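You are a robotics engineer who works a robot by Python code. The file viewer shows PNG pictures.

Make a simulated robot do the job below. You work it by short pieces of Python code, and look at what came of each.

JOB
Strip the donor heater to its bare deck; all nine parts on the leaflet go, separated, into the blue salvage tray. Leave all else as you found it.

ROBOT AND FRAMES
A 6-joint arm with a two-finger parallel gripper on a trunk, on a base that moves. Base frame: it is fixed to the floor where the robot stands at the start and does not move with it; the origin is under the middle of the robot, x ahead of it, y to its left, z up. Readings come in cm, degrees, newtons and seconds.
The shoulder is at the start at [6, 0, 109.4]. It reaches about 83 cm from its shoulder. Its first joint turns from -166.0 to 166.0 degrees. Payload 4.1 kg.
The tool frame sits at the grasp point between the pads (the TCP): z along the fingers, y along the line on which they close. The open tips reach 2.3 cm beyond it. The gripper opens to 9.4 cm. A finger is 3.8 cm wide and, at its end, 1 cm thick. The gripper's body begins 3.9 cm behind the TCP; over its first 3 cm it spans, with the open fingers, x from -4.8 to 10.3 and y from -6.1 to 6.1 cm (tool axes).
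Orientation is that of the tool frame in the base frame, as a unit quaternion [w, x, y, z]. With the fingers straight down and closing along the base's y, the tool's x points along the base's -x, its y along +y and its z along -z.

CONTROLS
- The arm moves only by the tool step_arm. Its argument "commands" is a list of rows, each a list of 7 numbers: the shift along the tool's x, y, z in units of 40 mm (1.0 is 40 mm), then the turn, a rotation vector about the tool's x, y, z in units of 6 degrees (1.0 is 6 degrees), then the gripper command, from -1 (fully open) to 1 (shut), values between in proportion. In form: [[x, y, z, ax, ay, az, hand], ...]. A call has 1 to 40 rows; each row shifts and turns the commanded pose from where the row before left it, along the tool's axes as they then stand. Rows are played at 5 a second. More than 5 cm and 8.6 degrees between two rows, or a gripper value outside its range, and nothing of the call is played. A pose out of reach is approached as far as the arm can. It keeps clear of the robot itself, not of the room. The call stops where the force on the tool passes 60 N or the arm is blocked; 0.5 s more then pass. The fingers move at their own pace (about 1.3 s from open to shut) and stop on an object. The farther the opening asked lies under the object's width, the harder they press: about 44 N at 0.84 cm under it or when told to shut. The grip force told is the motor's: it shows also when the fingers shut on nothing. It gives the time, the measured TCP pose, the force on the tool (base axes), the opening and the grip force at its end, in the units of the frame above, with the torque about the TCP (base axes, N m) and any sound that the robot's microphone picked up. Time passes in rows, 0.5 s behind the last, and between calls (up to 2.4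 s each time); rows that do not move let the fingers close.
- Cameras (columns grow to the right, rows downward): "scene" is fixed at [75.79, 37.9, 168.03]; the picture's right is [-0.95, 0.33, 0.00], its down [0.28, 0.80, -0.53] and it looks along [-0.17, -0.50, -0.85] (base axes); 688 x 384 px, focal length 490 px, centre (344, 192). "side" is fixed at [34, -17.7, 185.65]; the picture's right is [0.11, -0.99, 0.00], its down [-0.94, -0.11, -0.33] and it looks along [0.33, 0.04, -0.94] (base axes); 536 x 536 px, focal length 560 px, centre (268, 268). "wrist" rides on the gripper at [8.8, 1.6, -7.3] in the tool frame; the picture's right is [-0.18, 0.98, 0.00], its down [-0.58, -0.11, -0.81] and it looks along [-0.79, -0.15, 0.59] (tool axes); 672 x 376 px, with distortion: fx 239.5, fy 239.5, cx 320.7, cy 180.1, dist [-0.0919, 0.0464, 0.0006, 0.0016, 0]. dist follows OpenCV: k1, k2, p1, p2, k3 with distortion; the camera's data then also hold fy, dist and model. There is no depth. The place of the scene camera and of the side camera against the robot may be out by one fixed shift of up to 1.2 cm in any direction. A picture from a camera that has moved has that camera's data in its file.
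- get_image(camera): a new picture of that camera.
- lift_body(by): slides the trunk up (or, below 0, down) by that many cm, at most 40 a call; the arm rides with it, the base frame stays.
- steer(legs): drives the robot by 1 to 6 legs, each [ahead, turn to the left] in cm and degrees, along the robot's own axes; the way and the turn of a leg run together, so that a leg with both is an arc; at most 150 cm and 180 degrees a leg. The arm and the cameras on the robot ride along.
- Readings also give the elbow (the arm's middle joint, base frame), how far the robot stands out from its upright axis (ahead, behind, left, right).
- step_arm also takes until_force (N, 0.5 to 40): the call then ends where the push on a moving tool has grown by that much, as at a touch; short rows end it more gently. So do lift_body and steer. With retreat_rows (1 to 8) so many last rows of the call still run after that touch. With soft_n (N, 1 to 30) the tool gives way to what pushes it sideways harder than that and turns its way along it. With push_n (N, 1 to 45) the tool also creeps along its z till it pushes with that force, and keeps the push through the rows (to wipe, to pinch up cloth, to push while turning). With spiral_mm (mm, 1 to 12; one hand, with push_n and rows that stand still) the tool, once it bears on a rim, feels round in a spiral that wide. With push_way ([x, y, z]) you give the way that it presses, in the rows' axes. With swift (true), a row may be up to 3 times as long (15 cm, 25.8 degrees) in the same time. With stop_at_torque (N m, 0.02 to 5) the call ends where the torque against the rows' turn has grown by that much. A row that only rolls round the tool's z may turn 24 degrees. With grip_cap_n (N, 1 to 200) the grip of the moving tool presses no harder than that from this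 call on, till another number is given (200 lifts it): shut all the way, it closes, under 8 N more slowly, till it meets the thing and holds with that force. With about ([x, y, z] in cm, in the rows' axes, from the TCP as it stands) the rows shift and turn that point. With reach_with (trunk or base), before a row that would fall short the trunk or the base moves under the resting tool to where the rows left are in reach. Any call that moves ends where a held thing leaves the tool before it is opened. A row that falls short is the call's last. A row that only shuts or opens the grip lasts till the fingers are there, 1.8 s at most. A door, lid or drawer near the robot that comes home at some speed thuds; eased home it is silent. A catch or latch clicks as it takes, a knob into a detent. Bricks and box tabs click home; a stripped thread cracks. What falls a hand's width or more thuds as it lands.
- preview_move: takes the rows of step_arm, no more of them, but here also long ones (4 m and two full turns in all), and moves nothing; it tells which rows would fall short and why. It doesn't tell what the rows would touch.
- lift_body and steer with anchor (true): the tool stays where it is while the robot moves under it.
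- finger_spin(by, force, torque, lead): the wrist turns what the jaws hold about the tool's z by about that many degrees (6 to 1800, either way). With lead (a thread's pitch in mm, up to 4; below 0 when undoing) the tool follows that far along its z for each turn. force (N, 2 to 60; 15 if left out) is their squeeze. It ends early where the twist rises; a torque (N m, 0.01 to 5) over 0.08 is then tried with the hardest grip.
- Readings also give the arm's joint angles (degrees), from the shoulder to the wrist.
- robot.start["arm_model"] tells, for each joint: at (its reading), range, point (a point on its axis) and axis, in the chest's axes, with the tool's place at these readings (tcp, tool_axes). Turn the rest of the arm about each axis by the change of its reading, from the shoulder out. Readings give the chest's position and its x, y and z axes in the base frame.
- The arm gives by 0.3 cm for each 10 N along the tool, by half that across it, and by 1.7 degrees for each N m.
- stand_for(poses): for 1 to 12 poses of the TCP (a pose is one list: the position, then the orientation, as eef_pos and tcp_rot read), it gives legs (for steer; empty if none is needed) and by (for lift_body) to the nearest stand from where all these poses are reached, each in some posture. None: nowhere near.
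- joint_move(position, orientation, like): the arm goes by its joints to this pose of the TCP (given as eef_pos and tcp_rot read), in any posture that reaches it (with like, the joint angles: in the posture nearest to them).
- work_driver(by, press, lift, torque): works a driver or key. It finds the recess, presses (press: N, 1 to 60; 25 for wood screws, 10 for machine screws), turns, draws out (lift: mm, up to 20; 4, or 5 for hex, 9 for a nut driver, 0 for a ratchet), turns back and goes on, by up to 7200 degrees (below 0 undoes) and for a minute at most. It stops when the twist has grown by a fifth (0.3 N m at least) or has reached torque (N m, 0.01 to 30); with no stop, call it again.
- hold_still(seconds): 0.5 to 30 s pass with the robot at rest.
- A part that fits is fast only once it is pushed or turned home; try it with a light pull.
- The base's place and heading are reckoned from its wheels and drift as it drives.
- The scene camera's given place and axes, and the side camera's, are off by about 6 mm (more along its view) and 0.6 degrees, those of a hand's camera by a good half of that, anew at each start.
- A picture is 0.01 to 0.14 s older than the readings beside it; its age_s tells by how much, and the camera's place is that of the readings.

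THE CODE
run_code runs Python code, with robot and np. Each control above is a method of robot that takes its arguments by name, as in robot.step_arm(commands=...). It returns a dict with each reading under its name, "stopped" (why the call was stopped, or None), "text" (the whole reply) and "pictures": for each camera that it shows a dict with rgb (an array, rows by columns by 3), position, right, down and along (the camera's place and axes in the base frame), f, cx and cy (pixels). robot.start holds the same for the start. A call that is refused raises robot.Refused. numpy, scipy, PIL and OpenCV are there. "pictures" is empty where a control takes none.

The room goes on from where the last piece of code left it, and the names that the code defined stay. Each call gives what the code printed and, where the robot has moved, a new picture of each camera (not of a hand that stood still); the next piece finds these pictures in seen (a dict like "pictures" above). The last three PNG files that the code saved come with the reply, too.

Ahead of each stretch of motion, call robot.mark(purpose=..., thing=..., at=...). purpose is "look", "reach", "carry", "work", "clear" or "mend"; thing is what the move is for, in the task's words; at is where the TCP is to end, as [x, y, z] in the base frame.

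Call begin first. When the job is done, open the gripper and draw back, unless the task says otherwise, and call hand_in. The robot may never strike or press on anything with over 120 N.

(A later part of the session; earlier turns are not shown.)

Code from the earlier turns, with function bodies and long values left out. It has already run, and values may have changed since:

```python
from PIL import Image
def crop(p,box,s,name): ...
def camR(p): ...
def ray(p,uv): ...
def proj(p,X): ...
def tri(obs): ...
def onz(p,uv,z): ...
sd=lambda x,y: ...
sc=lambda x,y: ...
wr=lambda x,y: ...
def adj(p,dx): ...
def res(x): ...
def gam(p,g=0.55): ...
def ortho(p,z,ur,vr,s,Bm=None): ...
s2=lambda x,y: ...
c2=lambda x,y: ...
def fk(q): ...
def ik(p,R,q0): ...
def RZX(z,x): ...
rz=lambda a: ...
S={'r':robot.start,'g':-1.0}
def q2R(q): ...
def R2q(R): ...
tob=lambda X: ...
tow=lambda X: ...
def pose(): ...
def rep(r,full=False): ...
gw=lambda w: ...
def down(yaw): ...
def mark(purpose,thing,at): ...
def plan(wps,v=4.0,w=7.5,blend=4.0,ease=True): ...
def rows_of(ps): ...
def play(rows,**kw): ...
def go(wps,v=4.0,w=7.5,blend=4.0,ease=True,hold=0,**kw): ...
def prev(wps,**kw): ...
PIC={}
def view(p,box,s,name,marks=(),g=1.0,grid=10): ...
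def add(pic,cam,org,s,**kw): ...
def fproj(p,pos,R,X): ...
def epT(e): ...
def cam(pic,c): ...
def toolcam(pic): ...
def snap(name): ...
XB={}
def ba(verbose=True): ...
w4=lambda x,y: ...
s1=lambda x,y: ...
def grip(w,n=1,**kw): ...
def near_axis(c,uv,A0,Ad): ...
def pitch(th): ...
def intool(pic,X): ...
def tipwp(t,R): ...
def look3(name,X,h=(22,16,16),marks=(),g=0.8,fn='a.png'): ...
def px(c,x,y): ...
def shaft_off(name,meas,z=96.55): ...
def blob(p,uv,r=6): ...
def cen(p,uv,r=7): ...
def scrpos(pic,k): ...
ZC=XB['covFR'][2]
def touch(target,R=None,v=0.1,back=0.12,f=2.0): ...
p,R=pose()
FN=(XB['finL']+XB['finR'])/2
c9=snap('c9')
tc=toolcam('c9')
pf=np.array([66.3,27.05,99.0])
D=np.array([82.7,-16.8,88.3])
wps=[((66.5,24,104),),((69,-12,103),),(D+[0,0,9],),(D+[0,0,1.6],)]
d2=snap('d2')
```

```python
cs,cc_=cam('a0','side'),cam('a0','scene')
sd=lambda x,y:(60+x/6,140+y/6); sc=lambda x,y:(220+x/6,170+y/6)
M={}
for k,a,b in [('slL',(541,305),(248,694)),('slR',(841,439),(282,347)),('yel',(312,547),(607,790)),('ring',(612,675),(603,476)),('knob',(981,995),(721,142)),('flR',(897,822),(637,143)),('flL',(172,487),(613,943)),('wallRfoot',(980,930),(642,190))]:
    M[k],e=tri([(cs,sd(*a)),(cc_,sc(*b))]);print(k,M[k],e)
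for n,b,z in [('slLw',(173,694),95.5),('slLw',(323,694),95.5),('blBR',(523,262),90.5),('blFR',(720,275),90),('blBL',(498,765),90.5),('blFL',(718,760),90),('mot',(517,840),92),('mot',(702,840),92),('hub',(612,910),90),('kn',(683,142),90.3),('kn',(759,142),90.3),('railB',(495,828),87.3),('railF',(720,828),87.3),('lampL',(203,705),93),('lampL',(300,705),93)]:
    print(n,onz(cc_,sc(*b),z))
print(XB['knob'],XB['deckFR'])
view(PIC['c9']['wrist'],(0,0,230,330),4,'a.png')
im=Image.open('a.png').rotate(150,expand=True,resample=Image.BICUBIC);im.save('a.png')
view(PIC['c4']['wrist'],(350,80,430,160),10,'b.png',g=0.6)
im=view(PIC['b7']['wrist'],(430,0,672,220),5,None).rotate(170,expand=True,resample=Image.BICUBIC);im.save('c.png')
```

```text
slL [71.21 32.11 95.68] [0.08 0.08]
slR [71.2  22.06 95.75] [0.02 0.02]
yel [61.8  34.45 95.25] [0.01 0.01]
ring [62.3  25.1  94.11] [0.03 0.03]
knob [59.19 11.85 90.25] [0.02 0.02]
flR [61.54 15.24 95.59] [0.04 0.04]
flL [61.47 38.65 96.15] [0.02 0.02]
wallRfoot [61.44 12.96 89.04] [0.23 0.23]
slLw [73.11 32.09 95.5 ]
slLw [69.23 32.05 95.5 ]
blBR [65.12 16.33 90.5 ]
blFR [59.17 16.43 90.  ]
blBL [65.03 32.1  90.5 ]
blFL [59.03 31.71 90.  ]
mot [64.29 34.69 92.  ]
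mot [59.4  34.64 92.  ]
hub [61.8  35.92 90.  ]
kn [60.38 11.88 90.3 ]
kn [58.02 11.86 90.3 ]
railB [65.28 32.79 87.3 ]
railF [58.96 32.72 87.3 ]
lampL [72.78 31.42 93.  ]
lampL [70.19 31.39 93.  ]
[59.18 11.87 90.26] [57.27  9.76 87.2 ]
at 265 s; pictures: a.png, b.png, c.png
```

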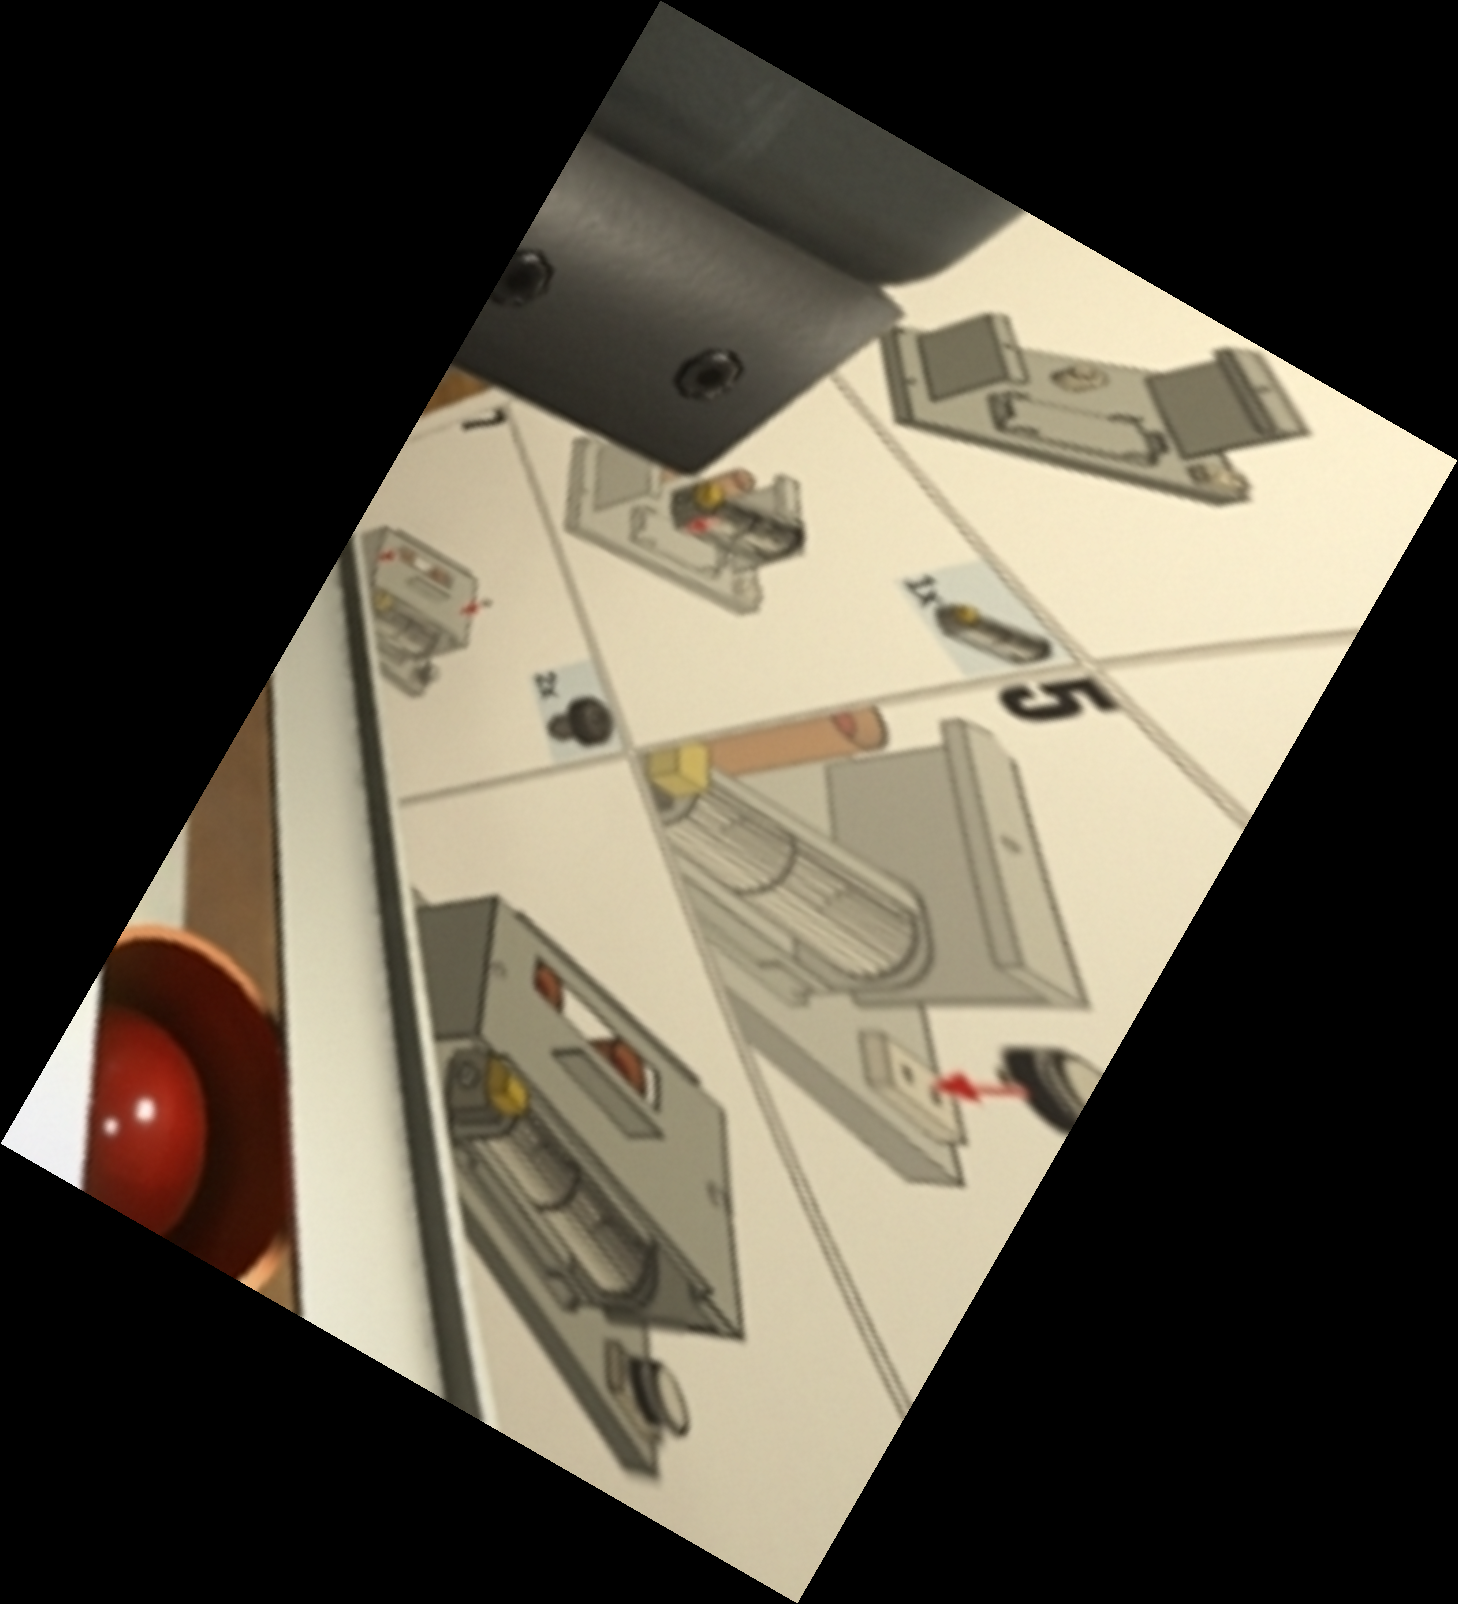

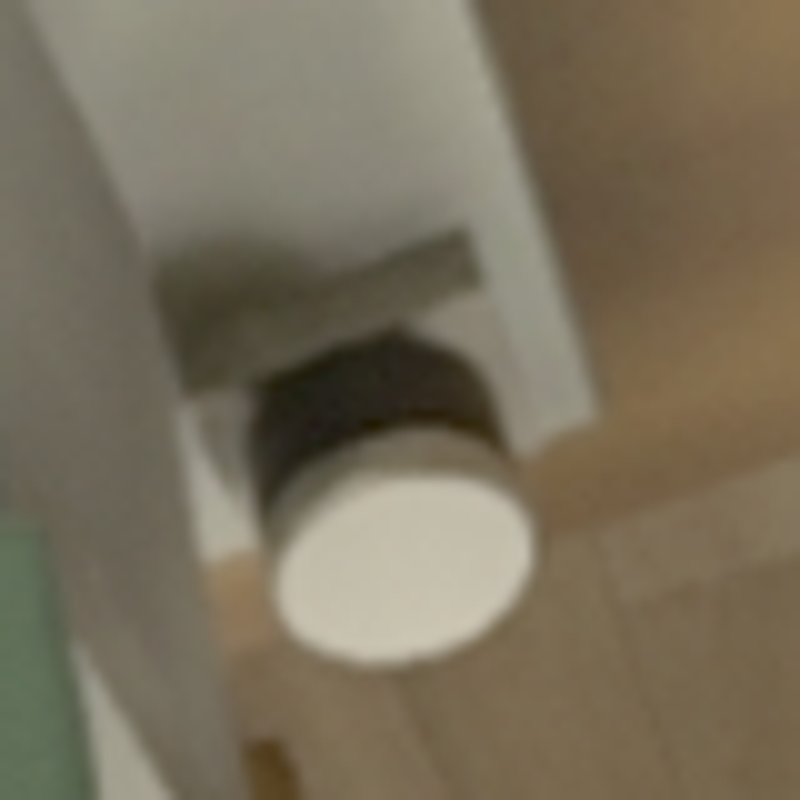

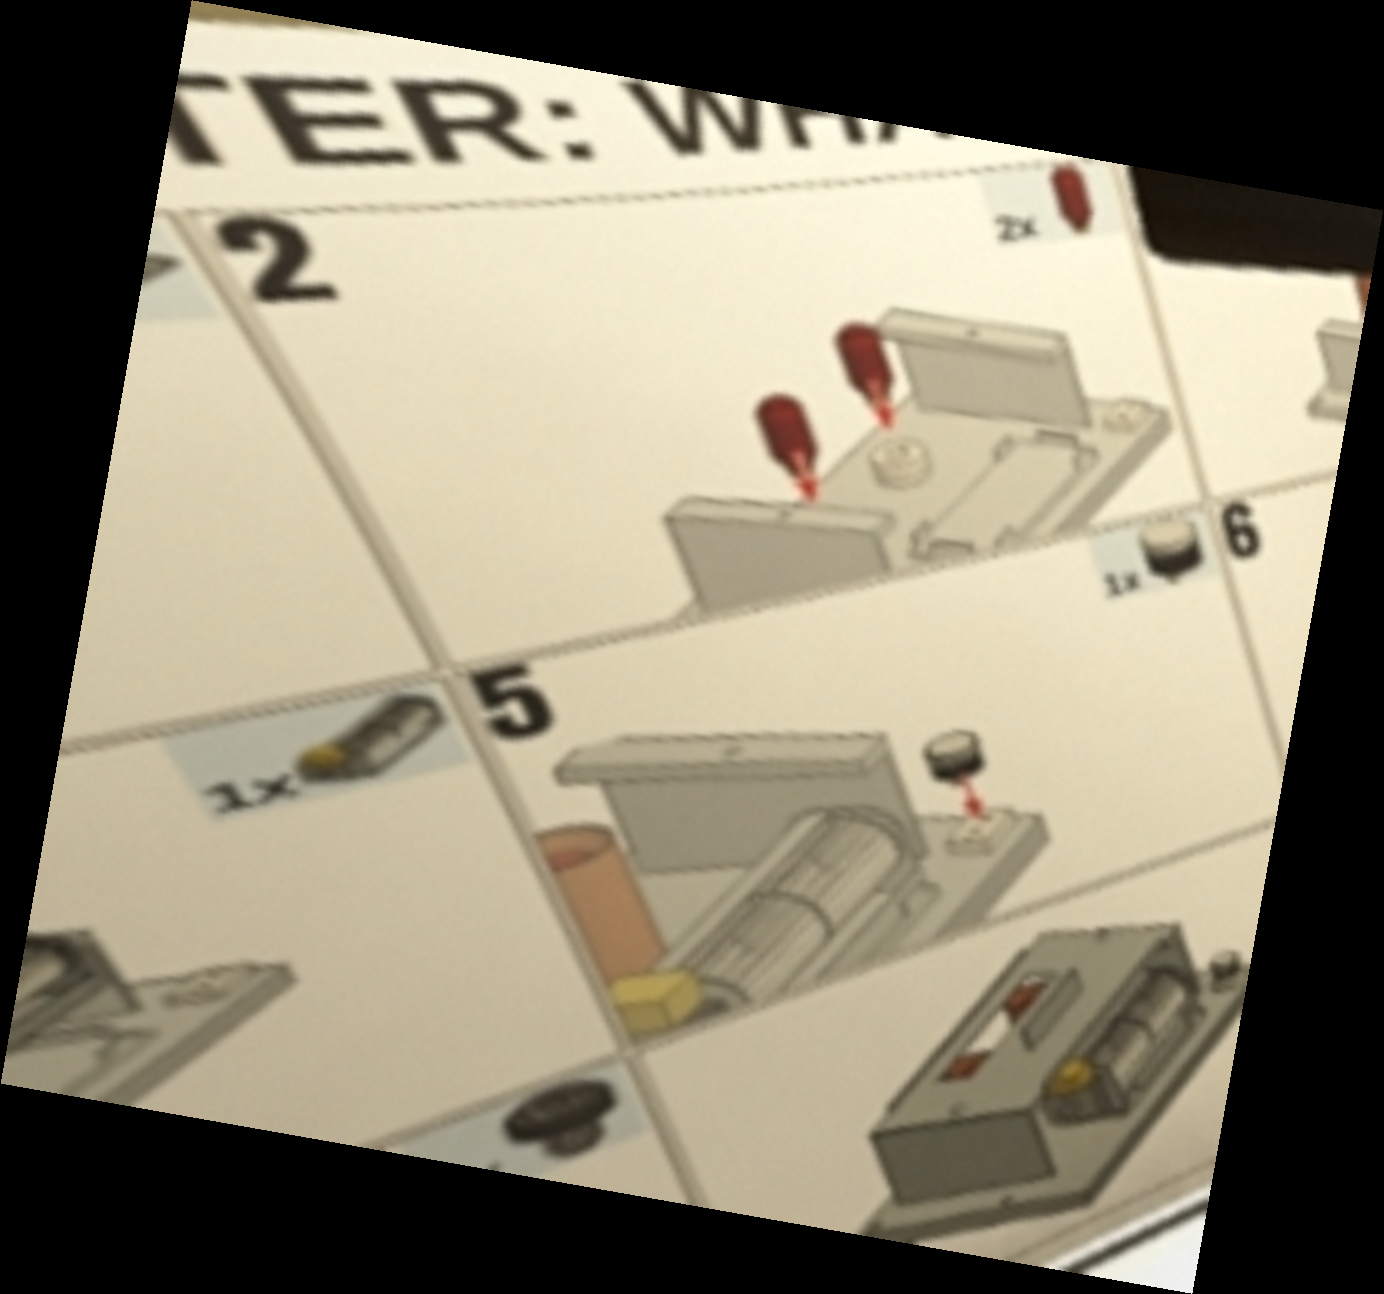

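```python
C=cam('c4','wrist')
for n,xy in [('block top corner',(483,287)),('block foot',(466,228))]:
    o,d_=ray(C,(350+xy[0]/10,80+xy[1]/10));print(n,o+d_*(60.35-o[0])/d_[0])
o,d_=ray(C,(350+37,80+33.7));print('knob bottom',o+d_*(60.35-o[0])/d_[0])
def lean(yaw,t):
    h=np.array([np.cos(np.radians(yaw)),np.sin(np.radians(yaw)),0]);t=np.radians(t)
    return RZX(-h*np.sin(t)+np.array([0,0,-np.cos(t)]),h)
RK=lean(208,25);K=np.array([59.25,11.85,89.55]);pk=K-1.5*RK[:,2]
mark('clear','cover',pose()[0]+[0,0,6])
grip(2.2,1)
p,R=pose()
wps=[(p+[0,0,6.5],),((66,-2,97.5),lean(228,17),4.2),(pk-7*RK[:,2],RK),(pk-3.2*RK[:,2],)]
prev(wps+[(pk,)])
mark('reach','knob',pk)
go(wps,v=3.5)
d3=snap('d3');tc=toolcam('d3');C=cam('d3','wrist')
view(d3['wrist'],(200,0,460,230),5,'a.png',[proj(C,XB['knob']),proj(tc,(0,0,4.7))],g=0.7)
```

```text
block top corner [60.35 10.27 88.38]
block foot [60.35 10.25 87.5 ]
knob bottom [60.35 11.36 88.46]
t 265.5 tcp(b) [ 82.77 -16.82  88.33] z [0.0, 0.0, -1.0] yaw 269.6 F [ 0.16 -0.47  0.1 ] T [-0.05 -0.01  0.01] w 2.16 gf 0.1 stop None q [111.8, 70.8, 0.0, 42.9, -0.1, 66.3, -111.6] []
  >> ['mean force: [0.36, 0.21, -0.98]', "joints allow a turn about the tool's z of: [280.0, -60.0]"]
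every row is in reach
t 269.2 tcp(b) [57.53 10.83 93.96] z [0.37, 0.198, -0.908] yaw 208.4 F [-0.91 -0.73  0.2 ] T [ 0.01 -0.01  0.01] w 4.17 gf 0.0 stop None q [88.9, 11.5, 0.0, 144.6, 82.2, 11.2, -107.1] []
  >> ["joints allow a turn about the tool's z of: [280.0, -70.0]"]
at 269 s; pictures: scene, wrist, side, a.png
```

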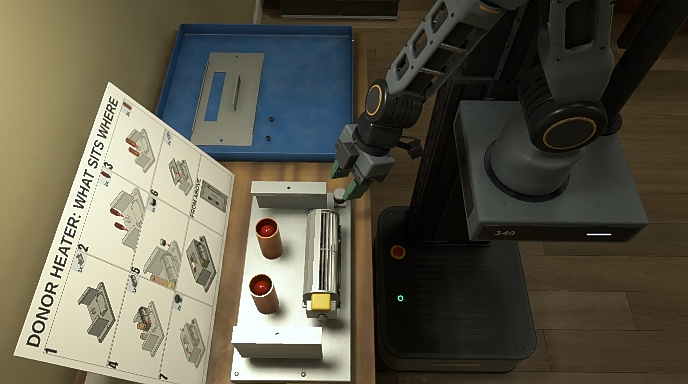

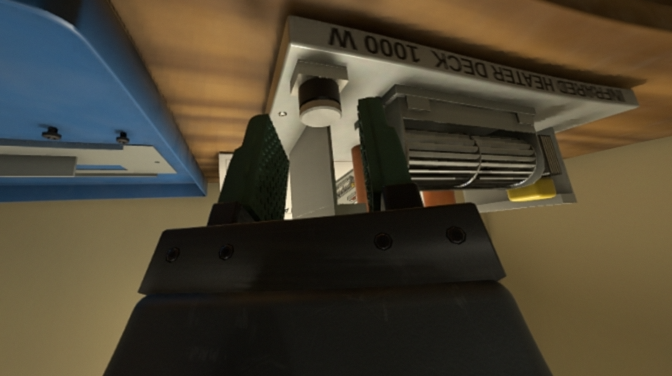

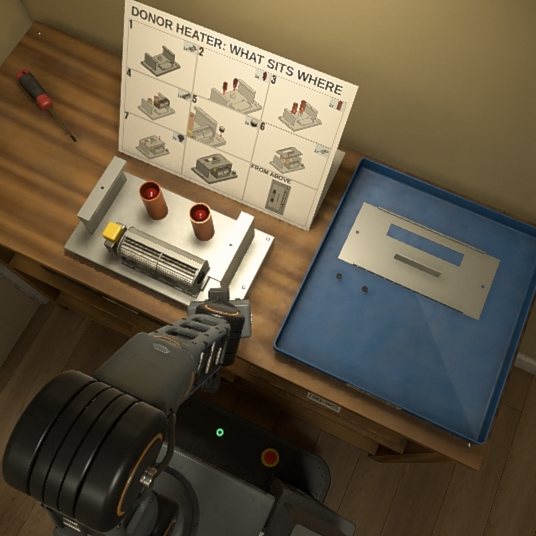

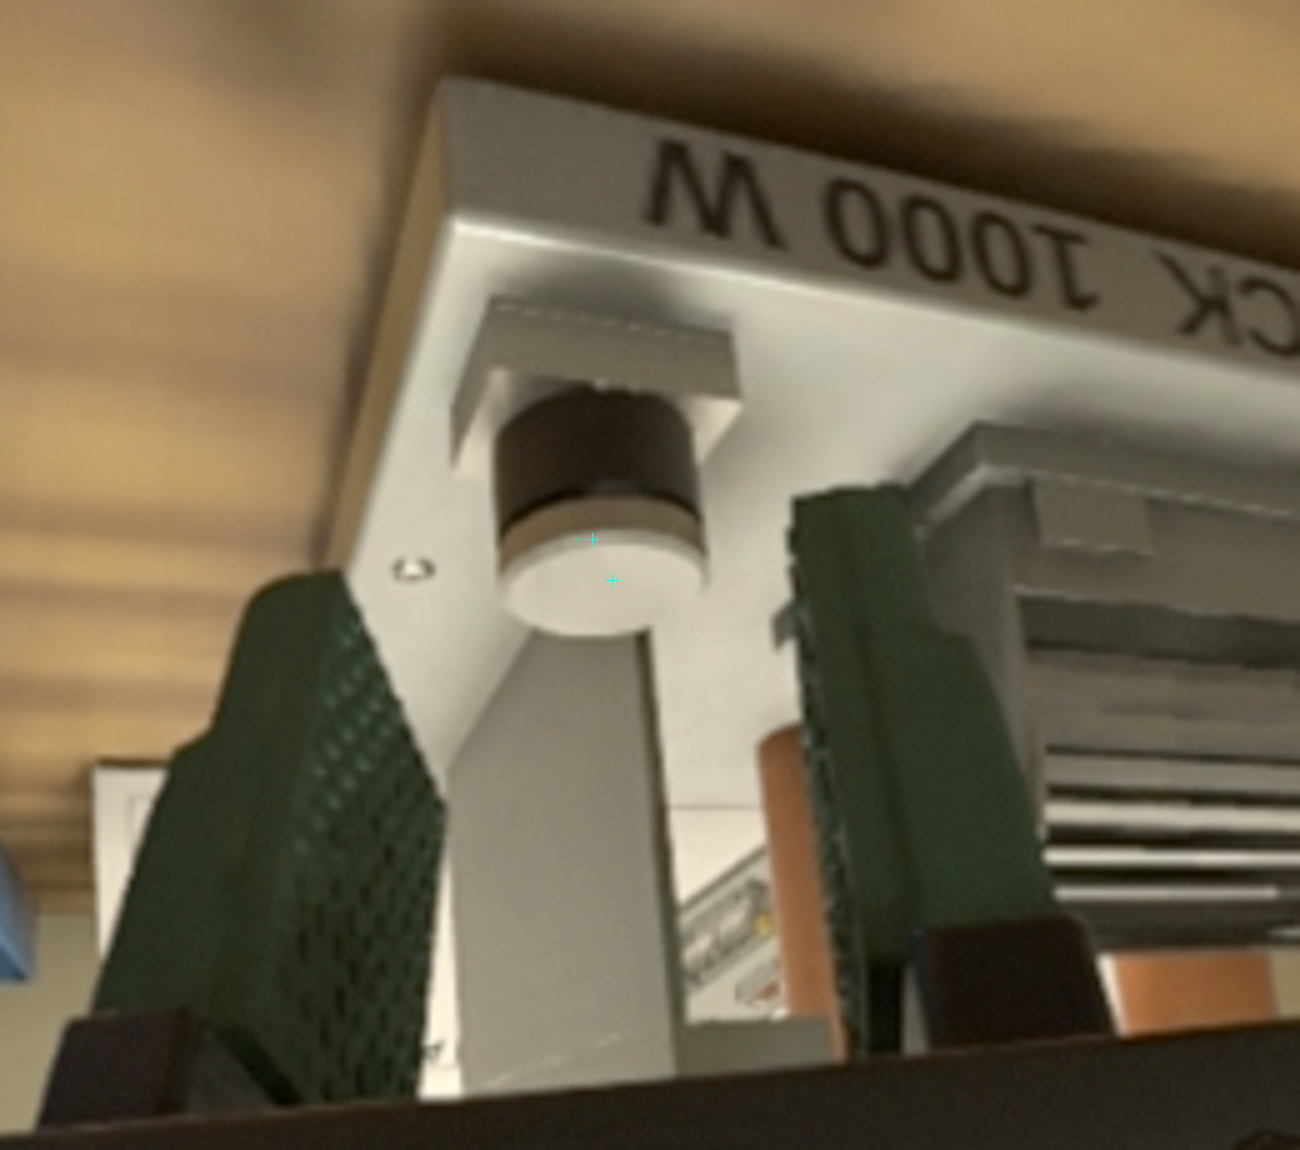

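```python
print(onz(C,w4(604,585),90.25))
K=np.array([59.22,11.8,89.75]);pk=K-1.5*RK[:,2]
prev([(pk,),(pk+[0,0,3],)])
mark('reach','knob',pk)
r=go([(pk,RK,3.6)],v=0.6,until_force=4)
assert not r['stopped']
grip(0,2)
mark('work','knob',pk+[0,0,2.5])
go([(pose()[0]+[0,0,2.5],)],v=0.3,until_force=32)
d4=snap('d4')
view(d4['wrist'],(200,0,460,230),4,'a.png',g=0.7)
```

```text
[59.33 11.82 90.25]
every row is in reach
t 271.4 tcp(b) [58.54 11.51 91.13] z [0.373, 0.194, -0.907] yaw 207.7 F [-0.12 -0.25 -0.1 ] T [-0.02  0.02 -0.02] w 3.57 gf 0.0 stop None q [87.3, 18.4, 0.0, 142.8, 110.6, 11.0, -134.0] []
  >> ["joints allow a turn about the tool's z of: [310.0, -40.0]"]
t 272.4 tcp(b) [58.43 11.37 91.1 ] z [0.374, 0.192, -0.907] yaw 207.6 F [ 0.49 -3.32 -0.2 ] T [-0.09 -0.02 -0.05] w 2.39 gf 44.1 stop None q [87.4, 18.3, 0.0, 142.9, 111.1, 10.9, -134.5] [('heard', 'pop')]
  >> ['mean force: [0.33, -2.31, 0.09]', "joints allow a turn about the tool's z of: [310.0, -40.0]", 'heard: pop']
t 274.9 tcp(b) [58.52 11.41 93.62] z [0.373, 0.194, -0.907] yaw 207.7 F [ 0.41 -0.28  0.4 ] T [-0.03  0.02  0.03] w 2.39 gf 44.1 stop None q [87.4, 13.2, 0.0, 142.8, 83.3, 10.4, -106.3] []
  >> ["joints allow a turn about the tool's z of: [280.0, -70.0]"]
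at 275 s; pictures: scene, wrist, side, a.png
```

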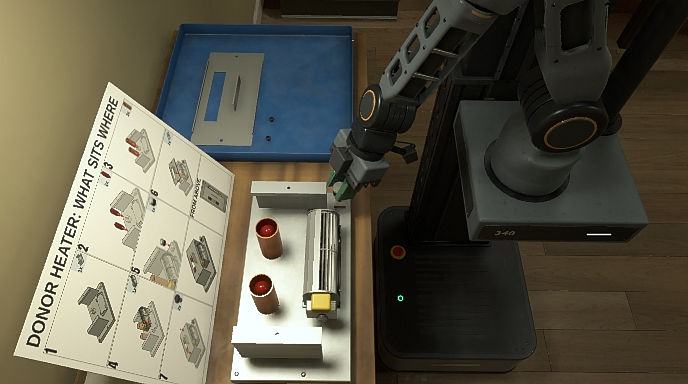

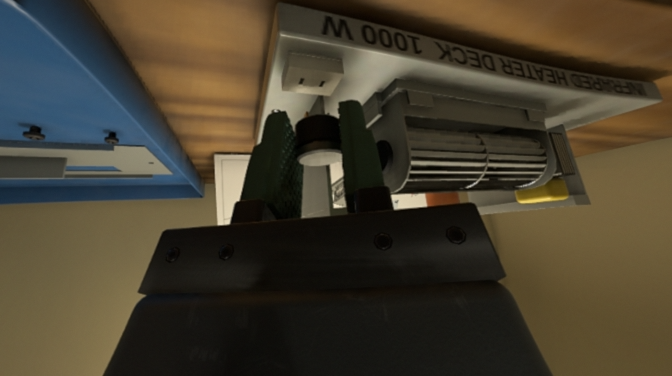

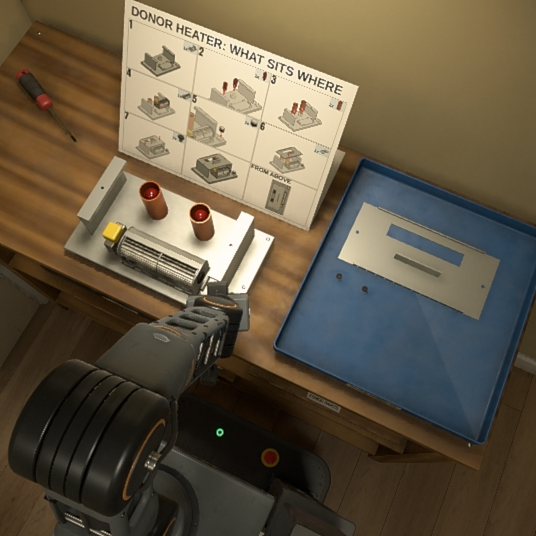

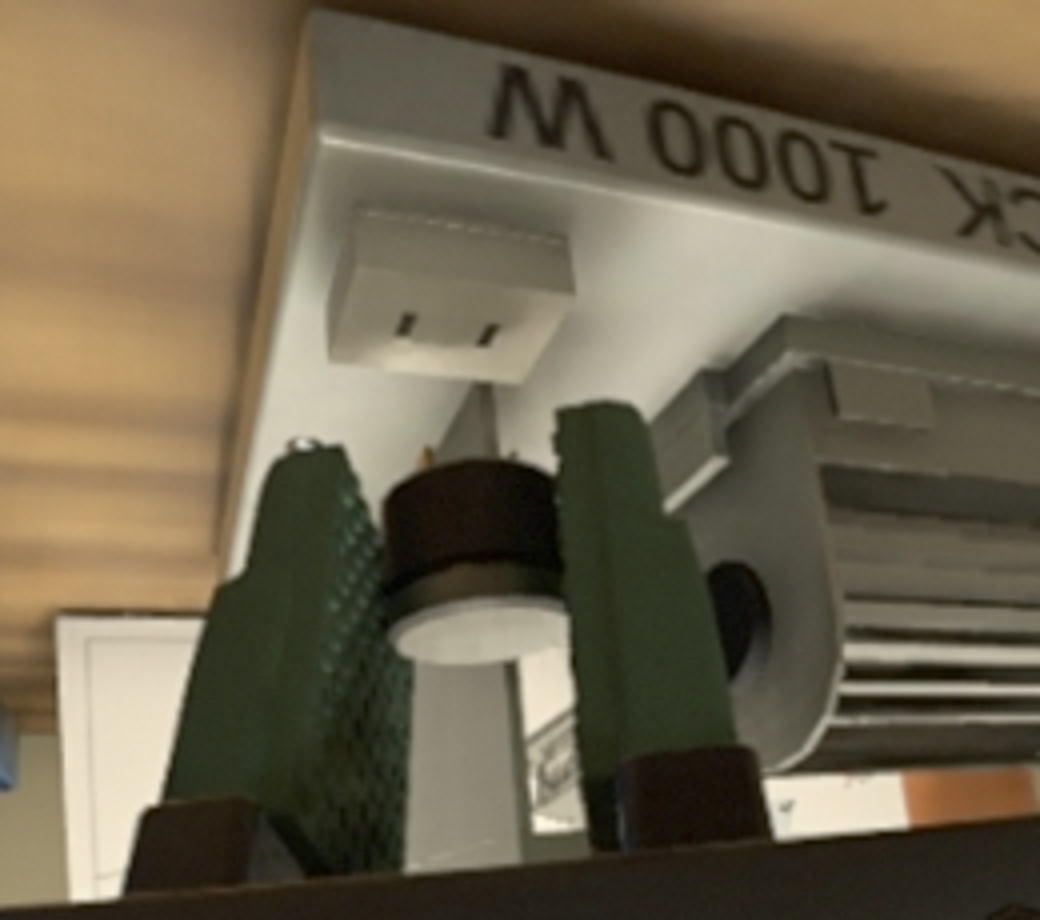

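```python
D=np.array([73.2,-15.5,89.1])
wps=[((59.5,5,95),lean(210,17)),(D+[0,0,6],down(235)),(D+[0,0,1.4],)]
prev(wps)
mark('carry','cut-out',D)
go(wps,v=3)
assert S['r']['gripper_width']>2
touch(D+[0,0,-1.2],v=0.25,back=0)
d5=snap('d5')
```

```text
every row is in reach
t 278.2 tcp(b) [ 73.62 -15.5   90.3 ] z [0.005, 0.004, -1.0] yaw 235.2 F [-0.47 -0.16 -0.5 ] T [ 0.02 -0.02  0.01] w 2.39 gf 43.8 stop None q [114.3, 49.1, 0.0, 81.4, 0.3, 49.4, -79.9] []
  >> ["joints allow a turn about the tool's z of: [250.0, -90.0]"]
t 280.3 tcp(b) [ 72.95 -15.38  89.06] z [0.005, 0.004, -1.0] yaw 235.2 F [-0.82 -0.07  1.1 ] T [ 0.02  0.03 -0.02] w 2.39 gf 44.3 stop stopped in row 8: the force on the tool changed by as much as was asked; the commanded pose now lies on the row's line, as far along as the tool got q [114.5, 49.7, 0.0, 82.8, 0.3, 47.4, -80.1] []
  >> ["joints allow a turn about the tool's z of: [250.0, -90.0]", "stopped in row 8: the force on the tool changed by as much as was asked; the commanded pose now lies on the row's line, as far along as the tool got"]
at 280 s; pictures: scene, wrist, side
```

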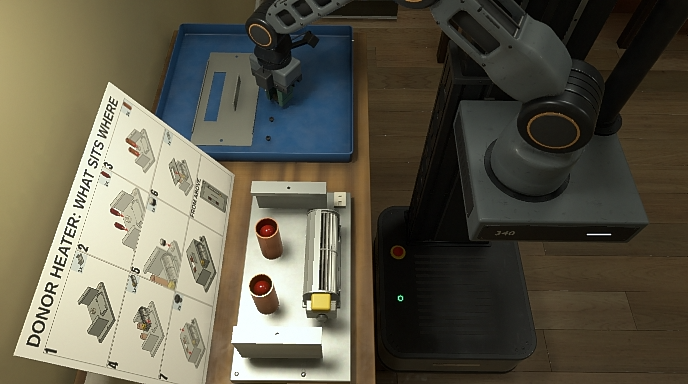

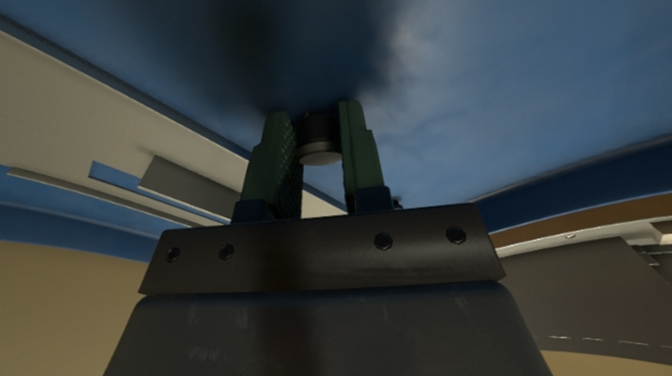

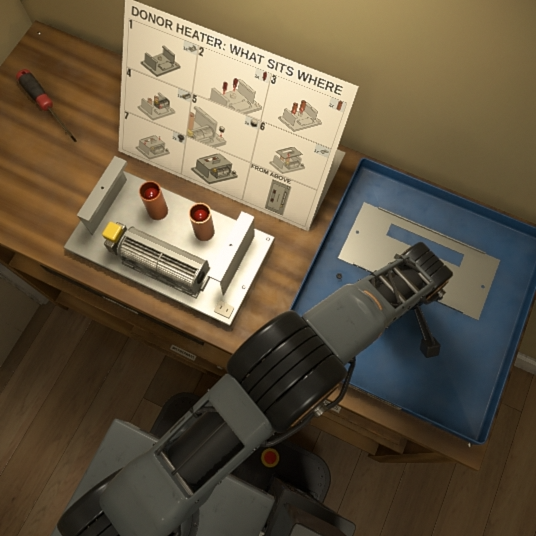

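```python
mark('clear','cut-out',pose()[0]+[0,0,6])
grip(3.6,1)
p,R=pose();pbl=np.array([62.0,27.8,92.0])
mark('reach','blower',pbl)
go([(p+[0,0,6],),((66,4,102),down(255),7),(pbl+[0,-2,10],down(270),8.4),(pbl+[0,0,6],)],v=3.8)
d6=snap('d6');C=cam('d6','wrist')
view(d6['wrist'],(140,0,500,230),4,'a.png',[proj(C,(62,v,91)) for v in (20,24,28,32)]+[proj(C,M[k]) for k in ['slL','slR','yel']],g=0.7)
```

```text
t 281.0 tcp(b) [ 72.95 -15.39  89.05] z [0.005, 0.004, -1.0] yaw 235.2 F [-0.54  0.03  0.3 ] T [0.01 0.03 0.  ] w 3.57 gf 0.0 stop None q [114.5, 49.8, 0.0, 82.8, 0.3, 47.4, -80.1] []
  >> ['mean force: [-0.15, -0.01, -0.01]', "joints allow a turn about the tool's z of: [250.0, -90.0]"]
t 284.8 tcp(b) [62.22 27.79 97.84] z [-0.003, -0.005, -1.0] yaw 270.1 F [0.98 0.23 0.6 ] T [-0.01 -0.01  0.  ] w 8.26 gf 0.2 stop None q [60.8, 25.1, 0.0, 108.5, -0.2, 46.7, -60.8] []
  >> ["joints allow a turn about the tool's z of: [230.0, -110.0]"]
at 285 s; pictures: scene, wrist, side, a.png
```

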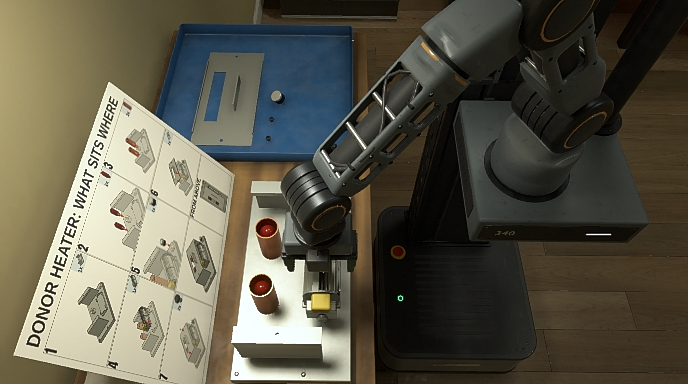

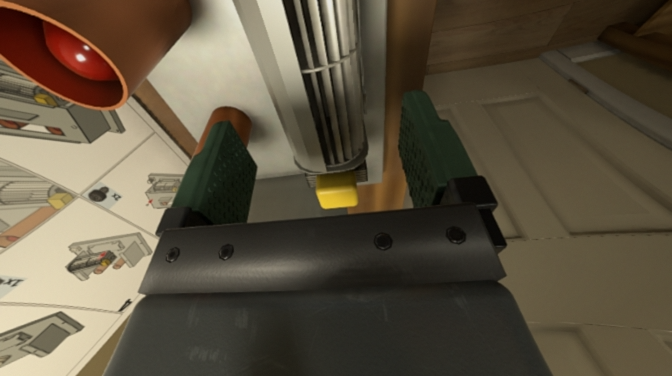

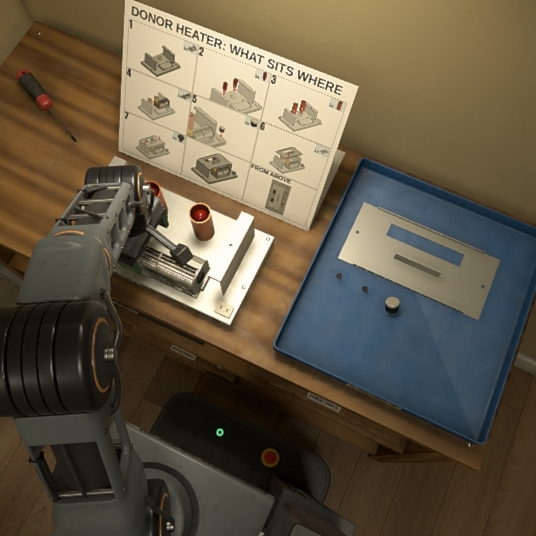

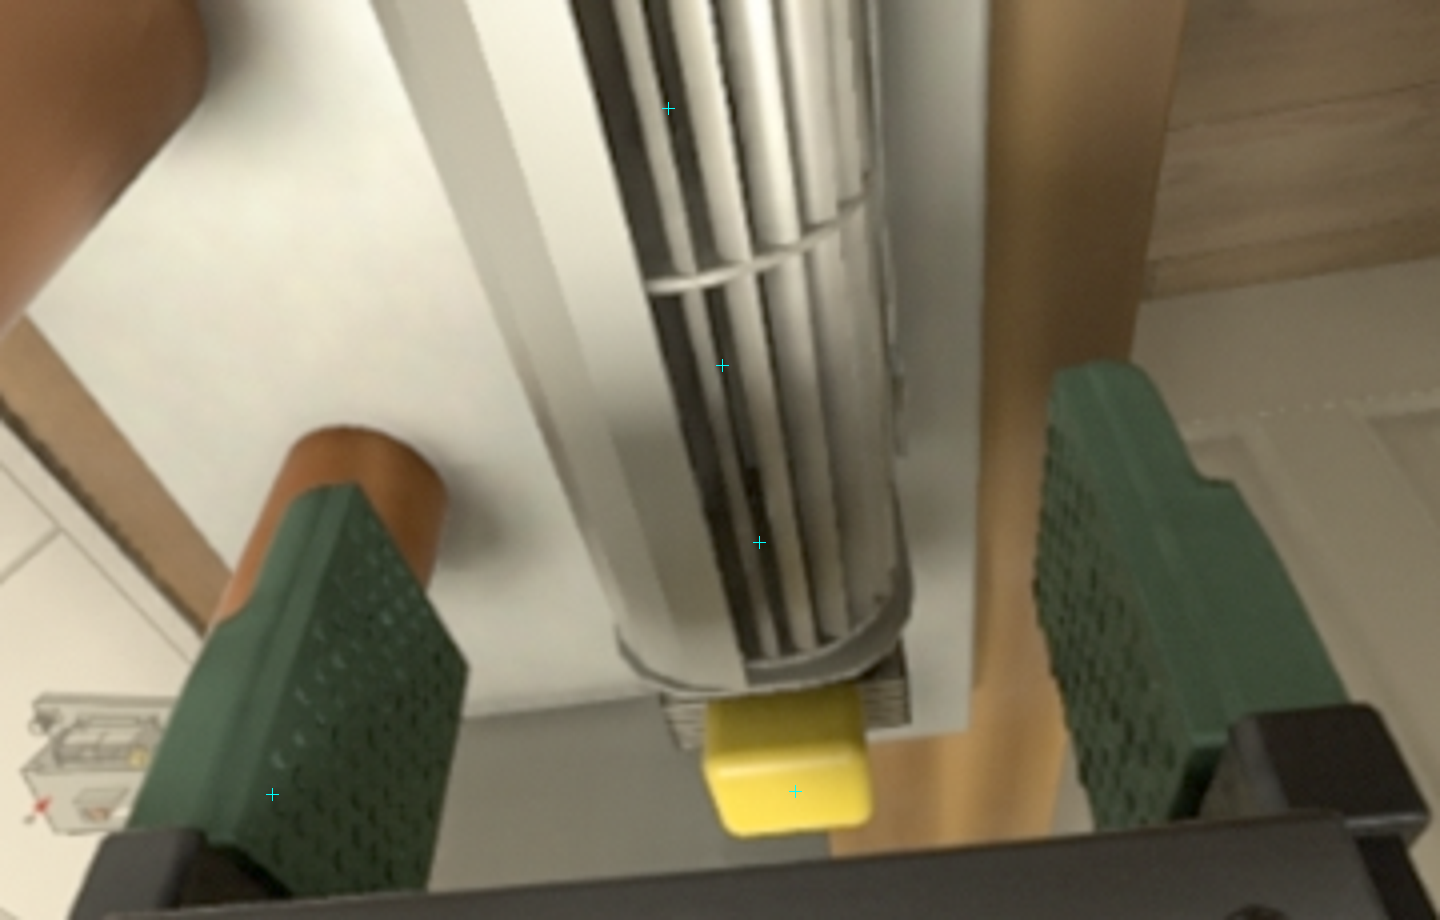

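```python
for xy in [(450,190),(560,470),(880,300),(893,500),(615,625),(913,600)]: print(onz(C,(140+xy[0]/4,xy[1]/4),91.6))
pbl=np.array([61.95,28.0,91.8])
mark('reach','blower',pbl)
r=go([(pbl,down(270),7.8)],v=0.6,until_force=5)
assert not r['stopped']
grip(0,2,grip_cap_n=34)
d7=snap('d7')
view(d7['wrist'],(140,0,500,230),3,'a.png',g=0.7)
```

```text
[65.09 24.21 91.6 ]
[65.08 29.11 91.6 ]
[59.42 26.94 91.6 ]
[59.41 30.86 91.6 ]
[65.2  33.15 91.6 ]
[59.13 33.54 91.6 ]
t 287.8 tcp(b) [61.71 28.07 92.  ] z [-0.005, 0.003, -1.0] yaw 270.0 F [ 0.22 -0.35  0.  ] T [0.01 0.04 0.01] w 7.97 gf 0.2 stop None q [60.4, 31.8, 0.0, 110.3, 0.5, 37.8, -60.9] []
  >> ["joints allow a turn about the tool's z of: [230.0, -110.0]"]
t 290.0 tcp(b) [62.17 28.06 91.95] z [0.01, 0.007, -1.0] yaw 270.1 F [ 9.07  0.65 -1.2 ] T [-0.06 -0.2  -0.05] w 5.78 gf 30.4 stop None q [60.5, 31.7, 0.0, 110.4, 0.1, 37.2, -60.7] []
  >> ['mean force: [4.39, -0.79, -0.02]', "joints allow a turn about the tool's z of: [230.0, -110.0]"]
at 290 s; pictures: scene, wrist, side, a.png
```

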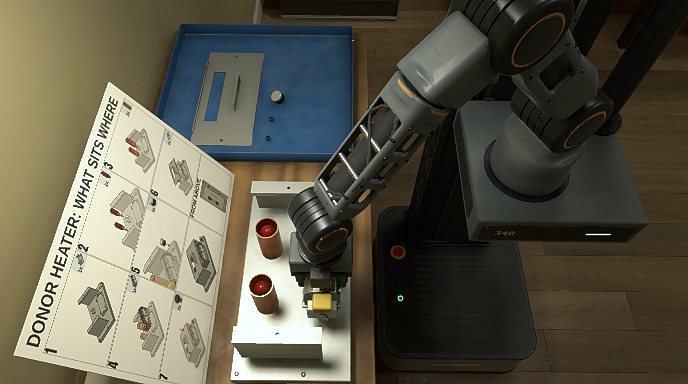

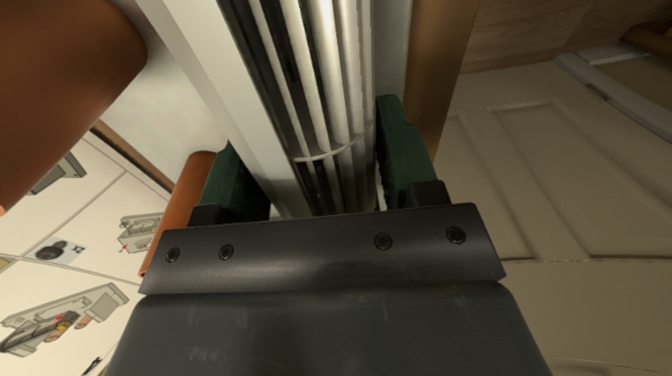

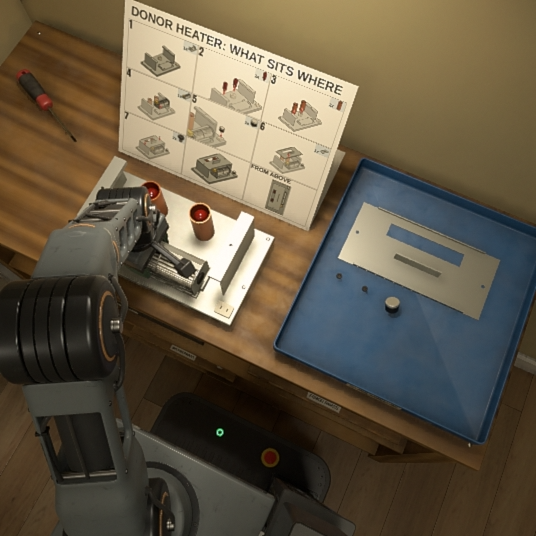

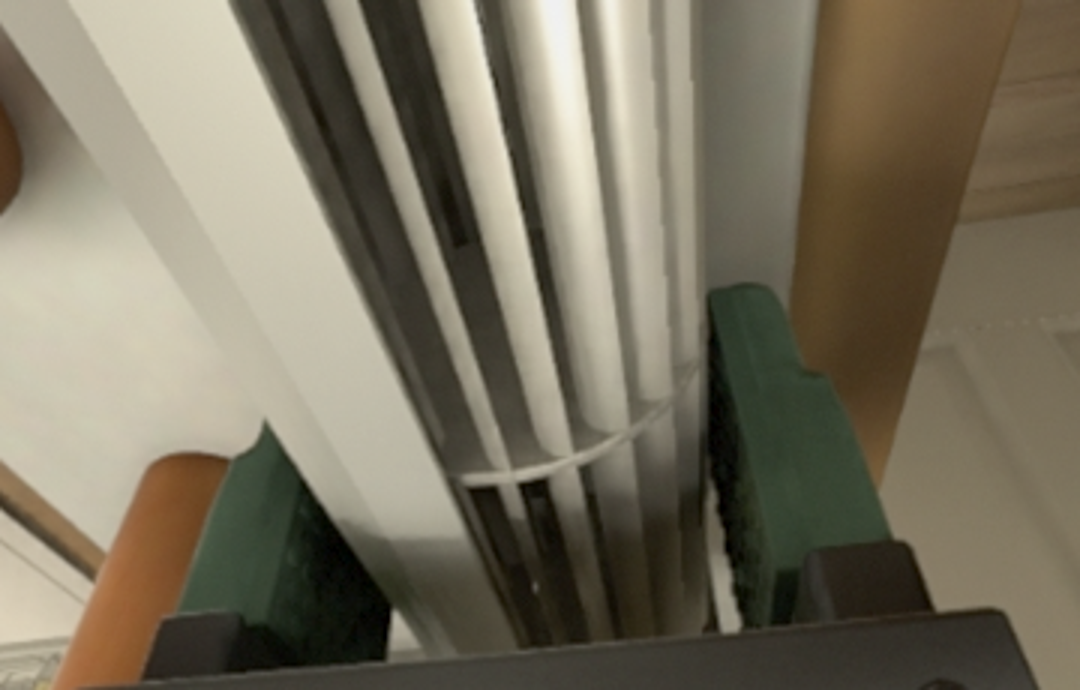

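```python
p,R=pose()
mark('work','blower',p+[0,0,3])
go([(p+[0.35,0,0.1],),(p+[0.35,0,3],)],v=0.35,blend=0.1,ease=False,until_force=25)
d8=snap('d8')
view(d8['wrist'],(140,0,500,230),3,'a.png',g=0.7)
```

```text
t 292.4 tcp(b) [62.21 28.08 94.79] z [-0.0, 0.003, -1.0] yaw 270.0 F [ 0.22 -0.03 -4.5 ] T [0.08 0.03 0.01] w 5.78 gf 30.5 stop None q [60.6, 28.7, 0.0, 109.2, 0.3, 42.0, -60.9] []
  >> ["joints allow a turn about the tool's z of: [230.0, -110.0]"]
at 292 s; pictures: scene, wrist, side, a.png
```

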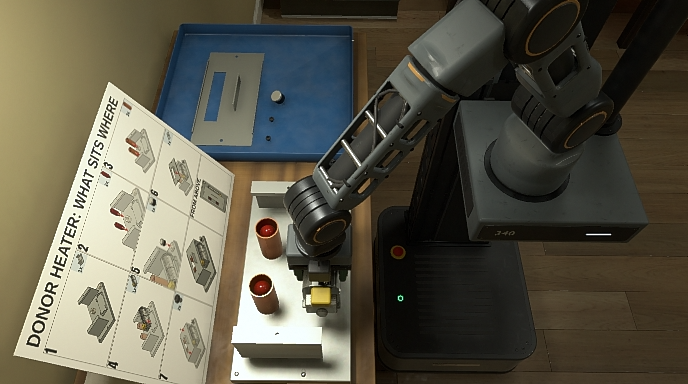

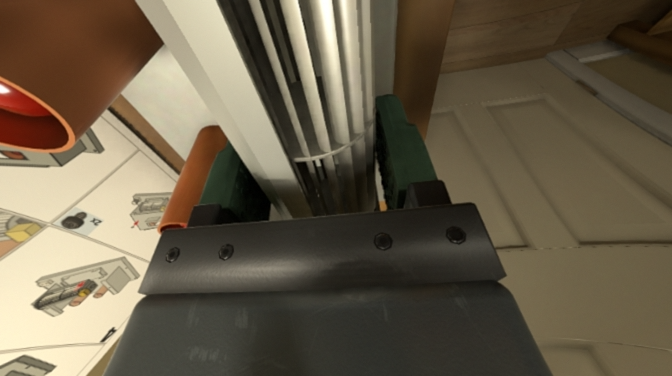

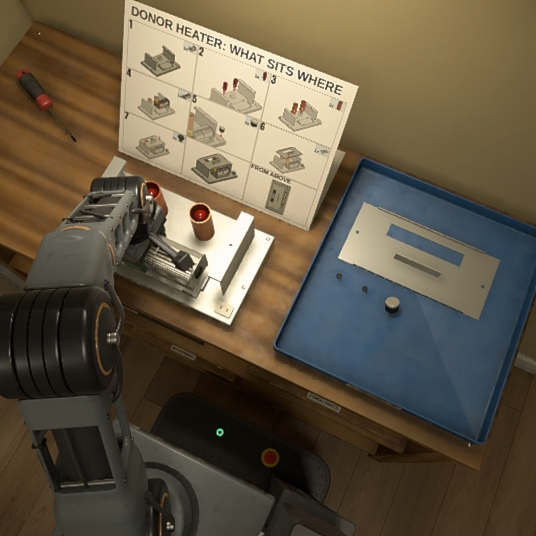

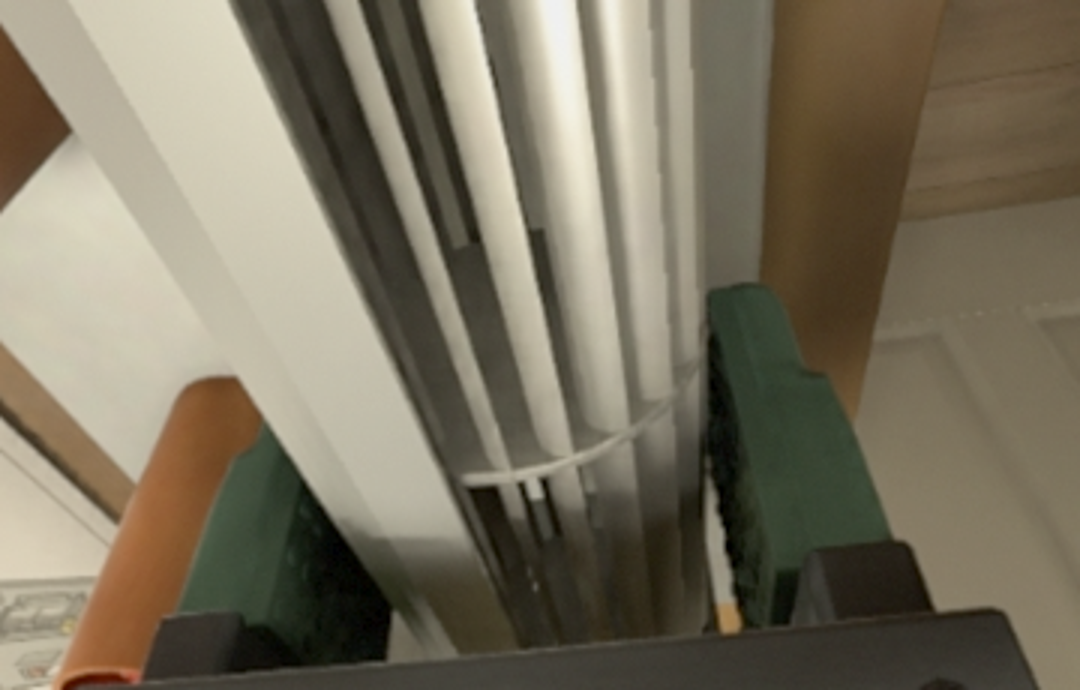

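```python
p,R=pose();D=np.array([63.5,-22.3,90.05])
wps=[((62.0,28.9,104),),((62.5,-5,104),),(D+[0,0,11],),(D+[0,0,1.4],)]
prev(wps+[(D,)])
mark('carry','blower',D)
go(wps,v=3.2,blend=2.5)
assert S['r']['gripper_width']>5
touch(D+[0,0,-1.2],v=0.25,back=0,f=4.5)
d9=snap('d9')
```

```text
every row is in reach
t 297.6 tcp(b) [ 63.33 -22.24  91.41] z [-0.0, 0.003, -1.0] yaw 270.0 F [-0.19 -0.38 -4.6 ] T [ 0.09  0.02 -0.01] w 5.78 gf 31.0 stop None q [126.7, 40.0, 0.0, 96.5, 0.2, 43.7, -127.0] []
  >> ["joints allow a turn about the tool's z of: [300.0, -40.0]"]
t 300.6 tcp(b) [ 63.6  -22.51  89.16] z [-0.003, 0.007, -1.0] yaw 270.0 F [ 0.1 -0.6 -1.6] T [ 0.16  0.01 -0.01] w 5.78 gf 31.4 stop stopped in row 11: the force on the tool changed by as much as was asked; the commanded pose now lies on the row's line, as far along as the tool got q [126.7, 43.2, 0.0, 95.3, 0.3, 41.8, -127.1] []
  >> ["joints allow a turn about the tool's z of: [300.0, -40.0]", "stopped in row 11: the force on the tool changed by as much as was asked; the commanded pose now lies on the row's line, as far along as the tool got"]
at 301 s; pictures: scene, wrist, side
```

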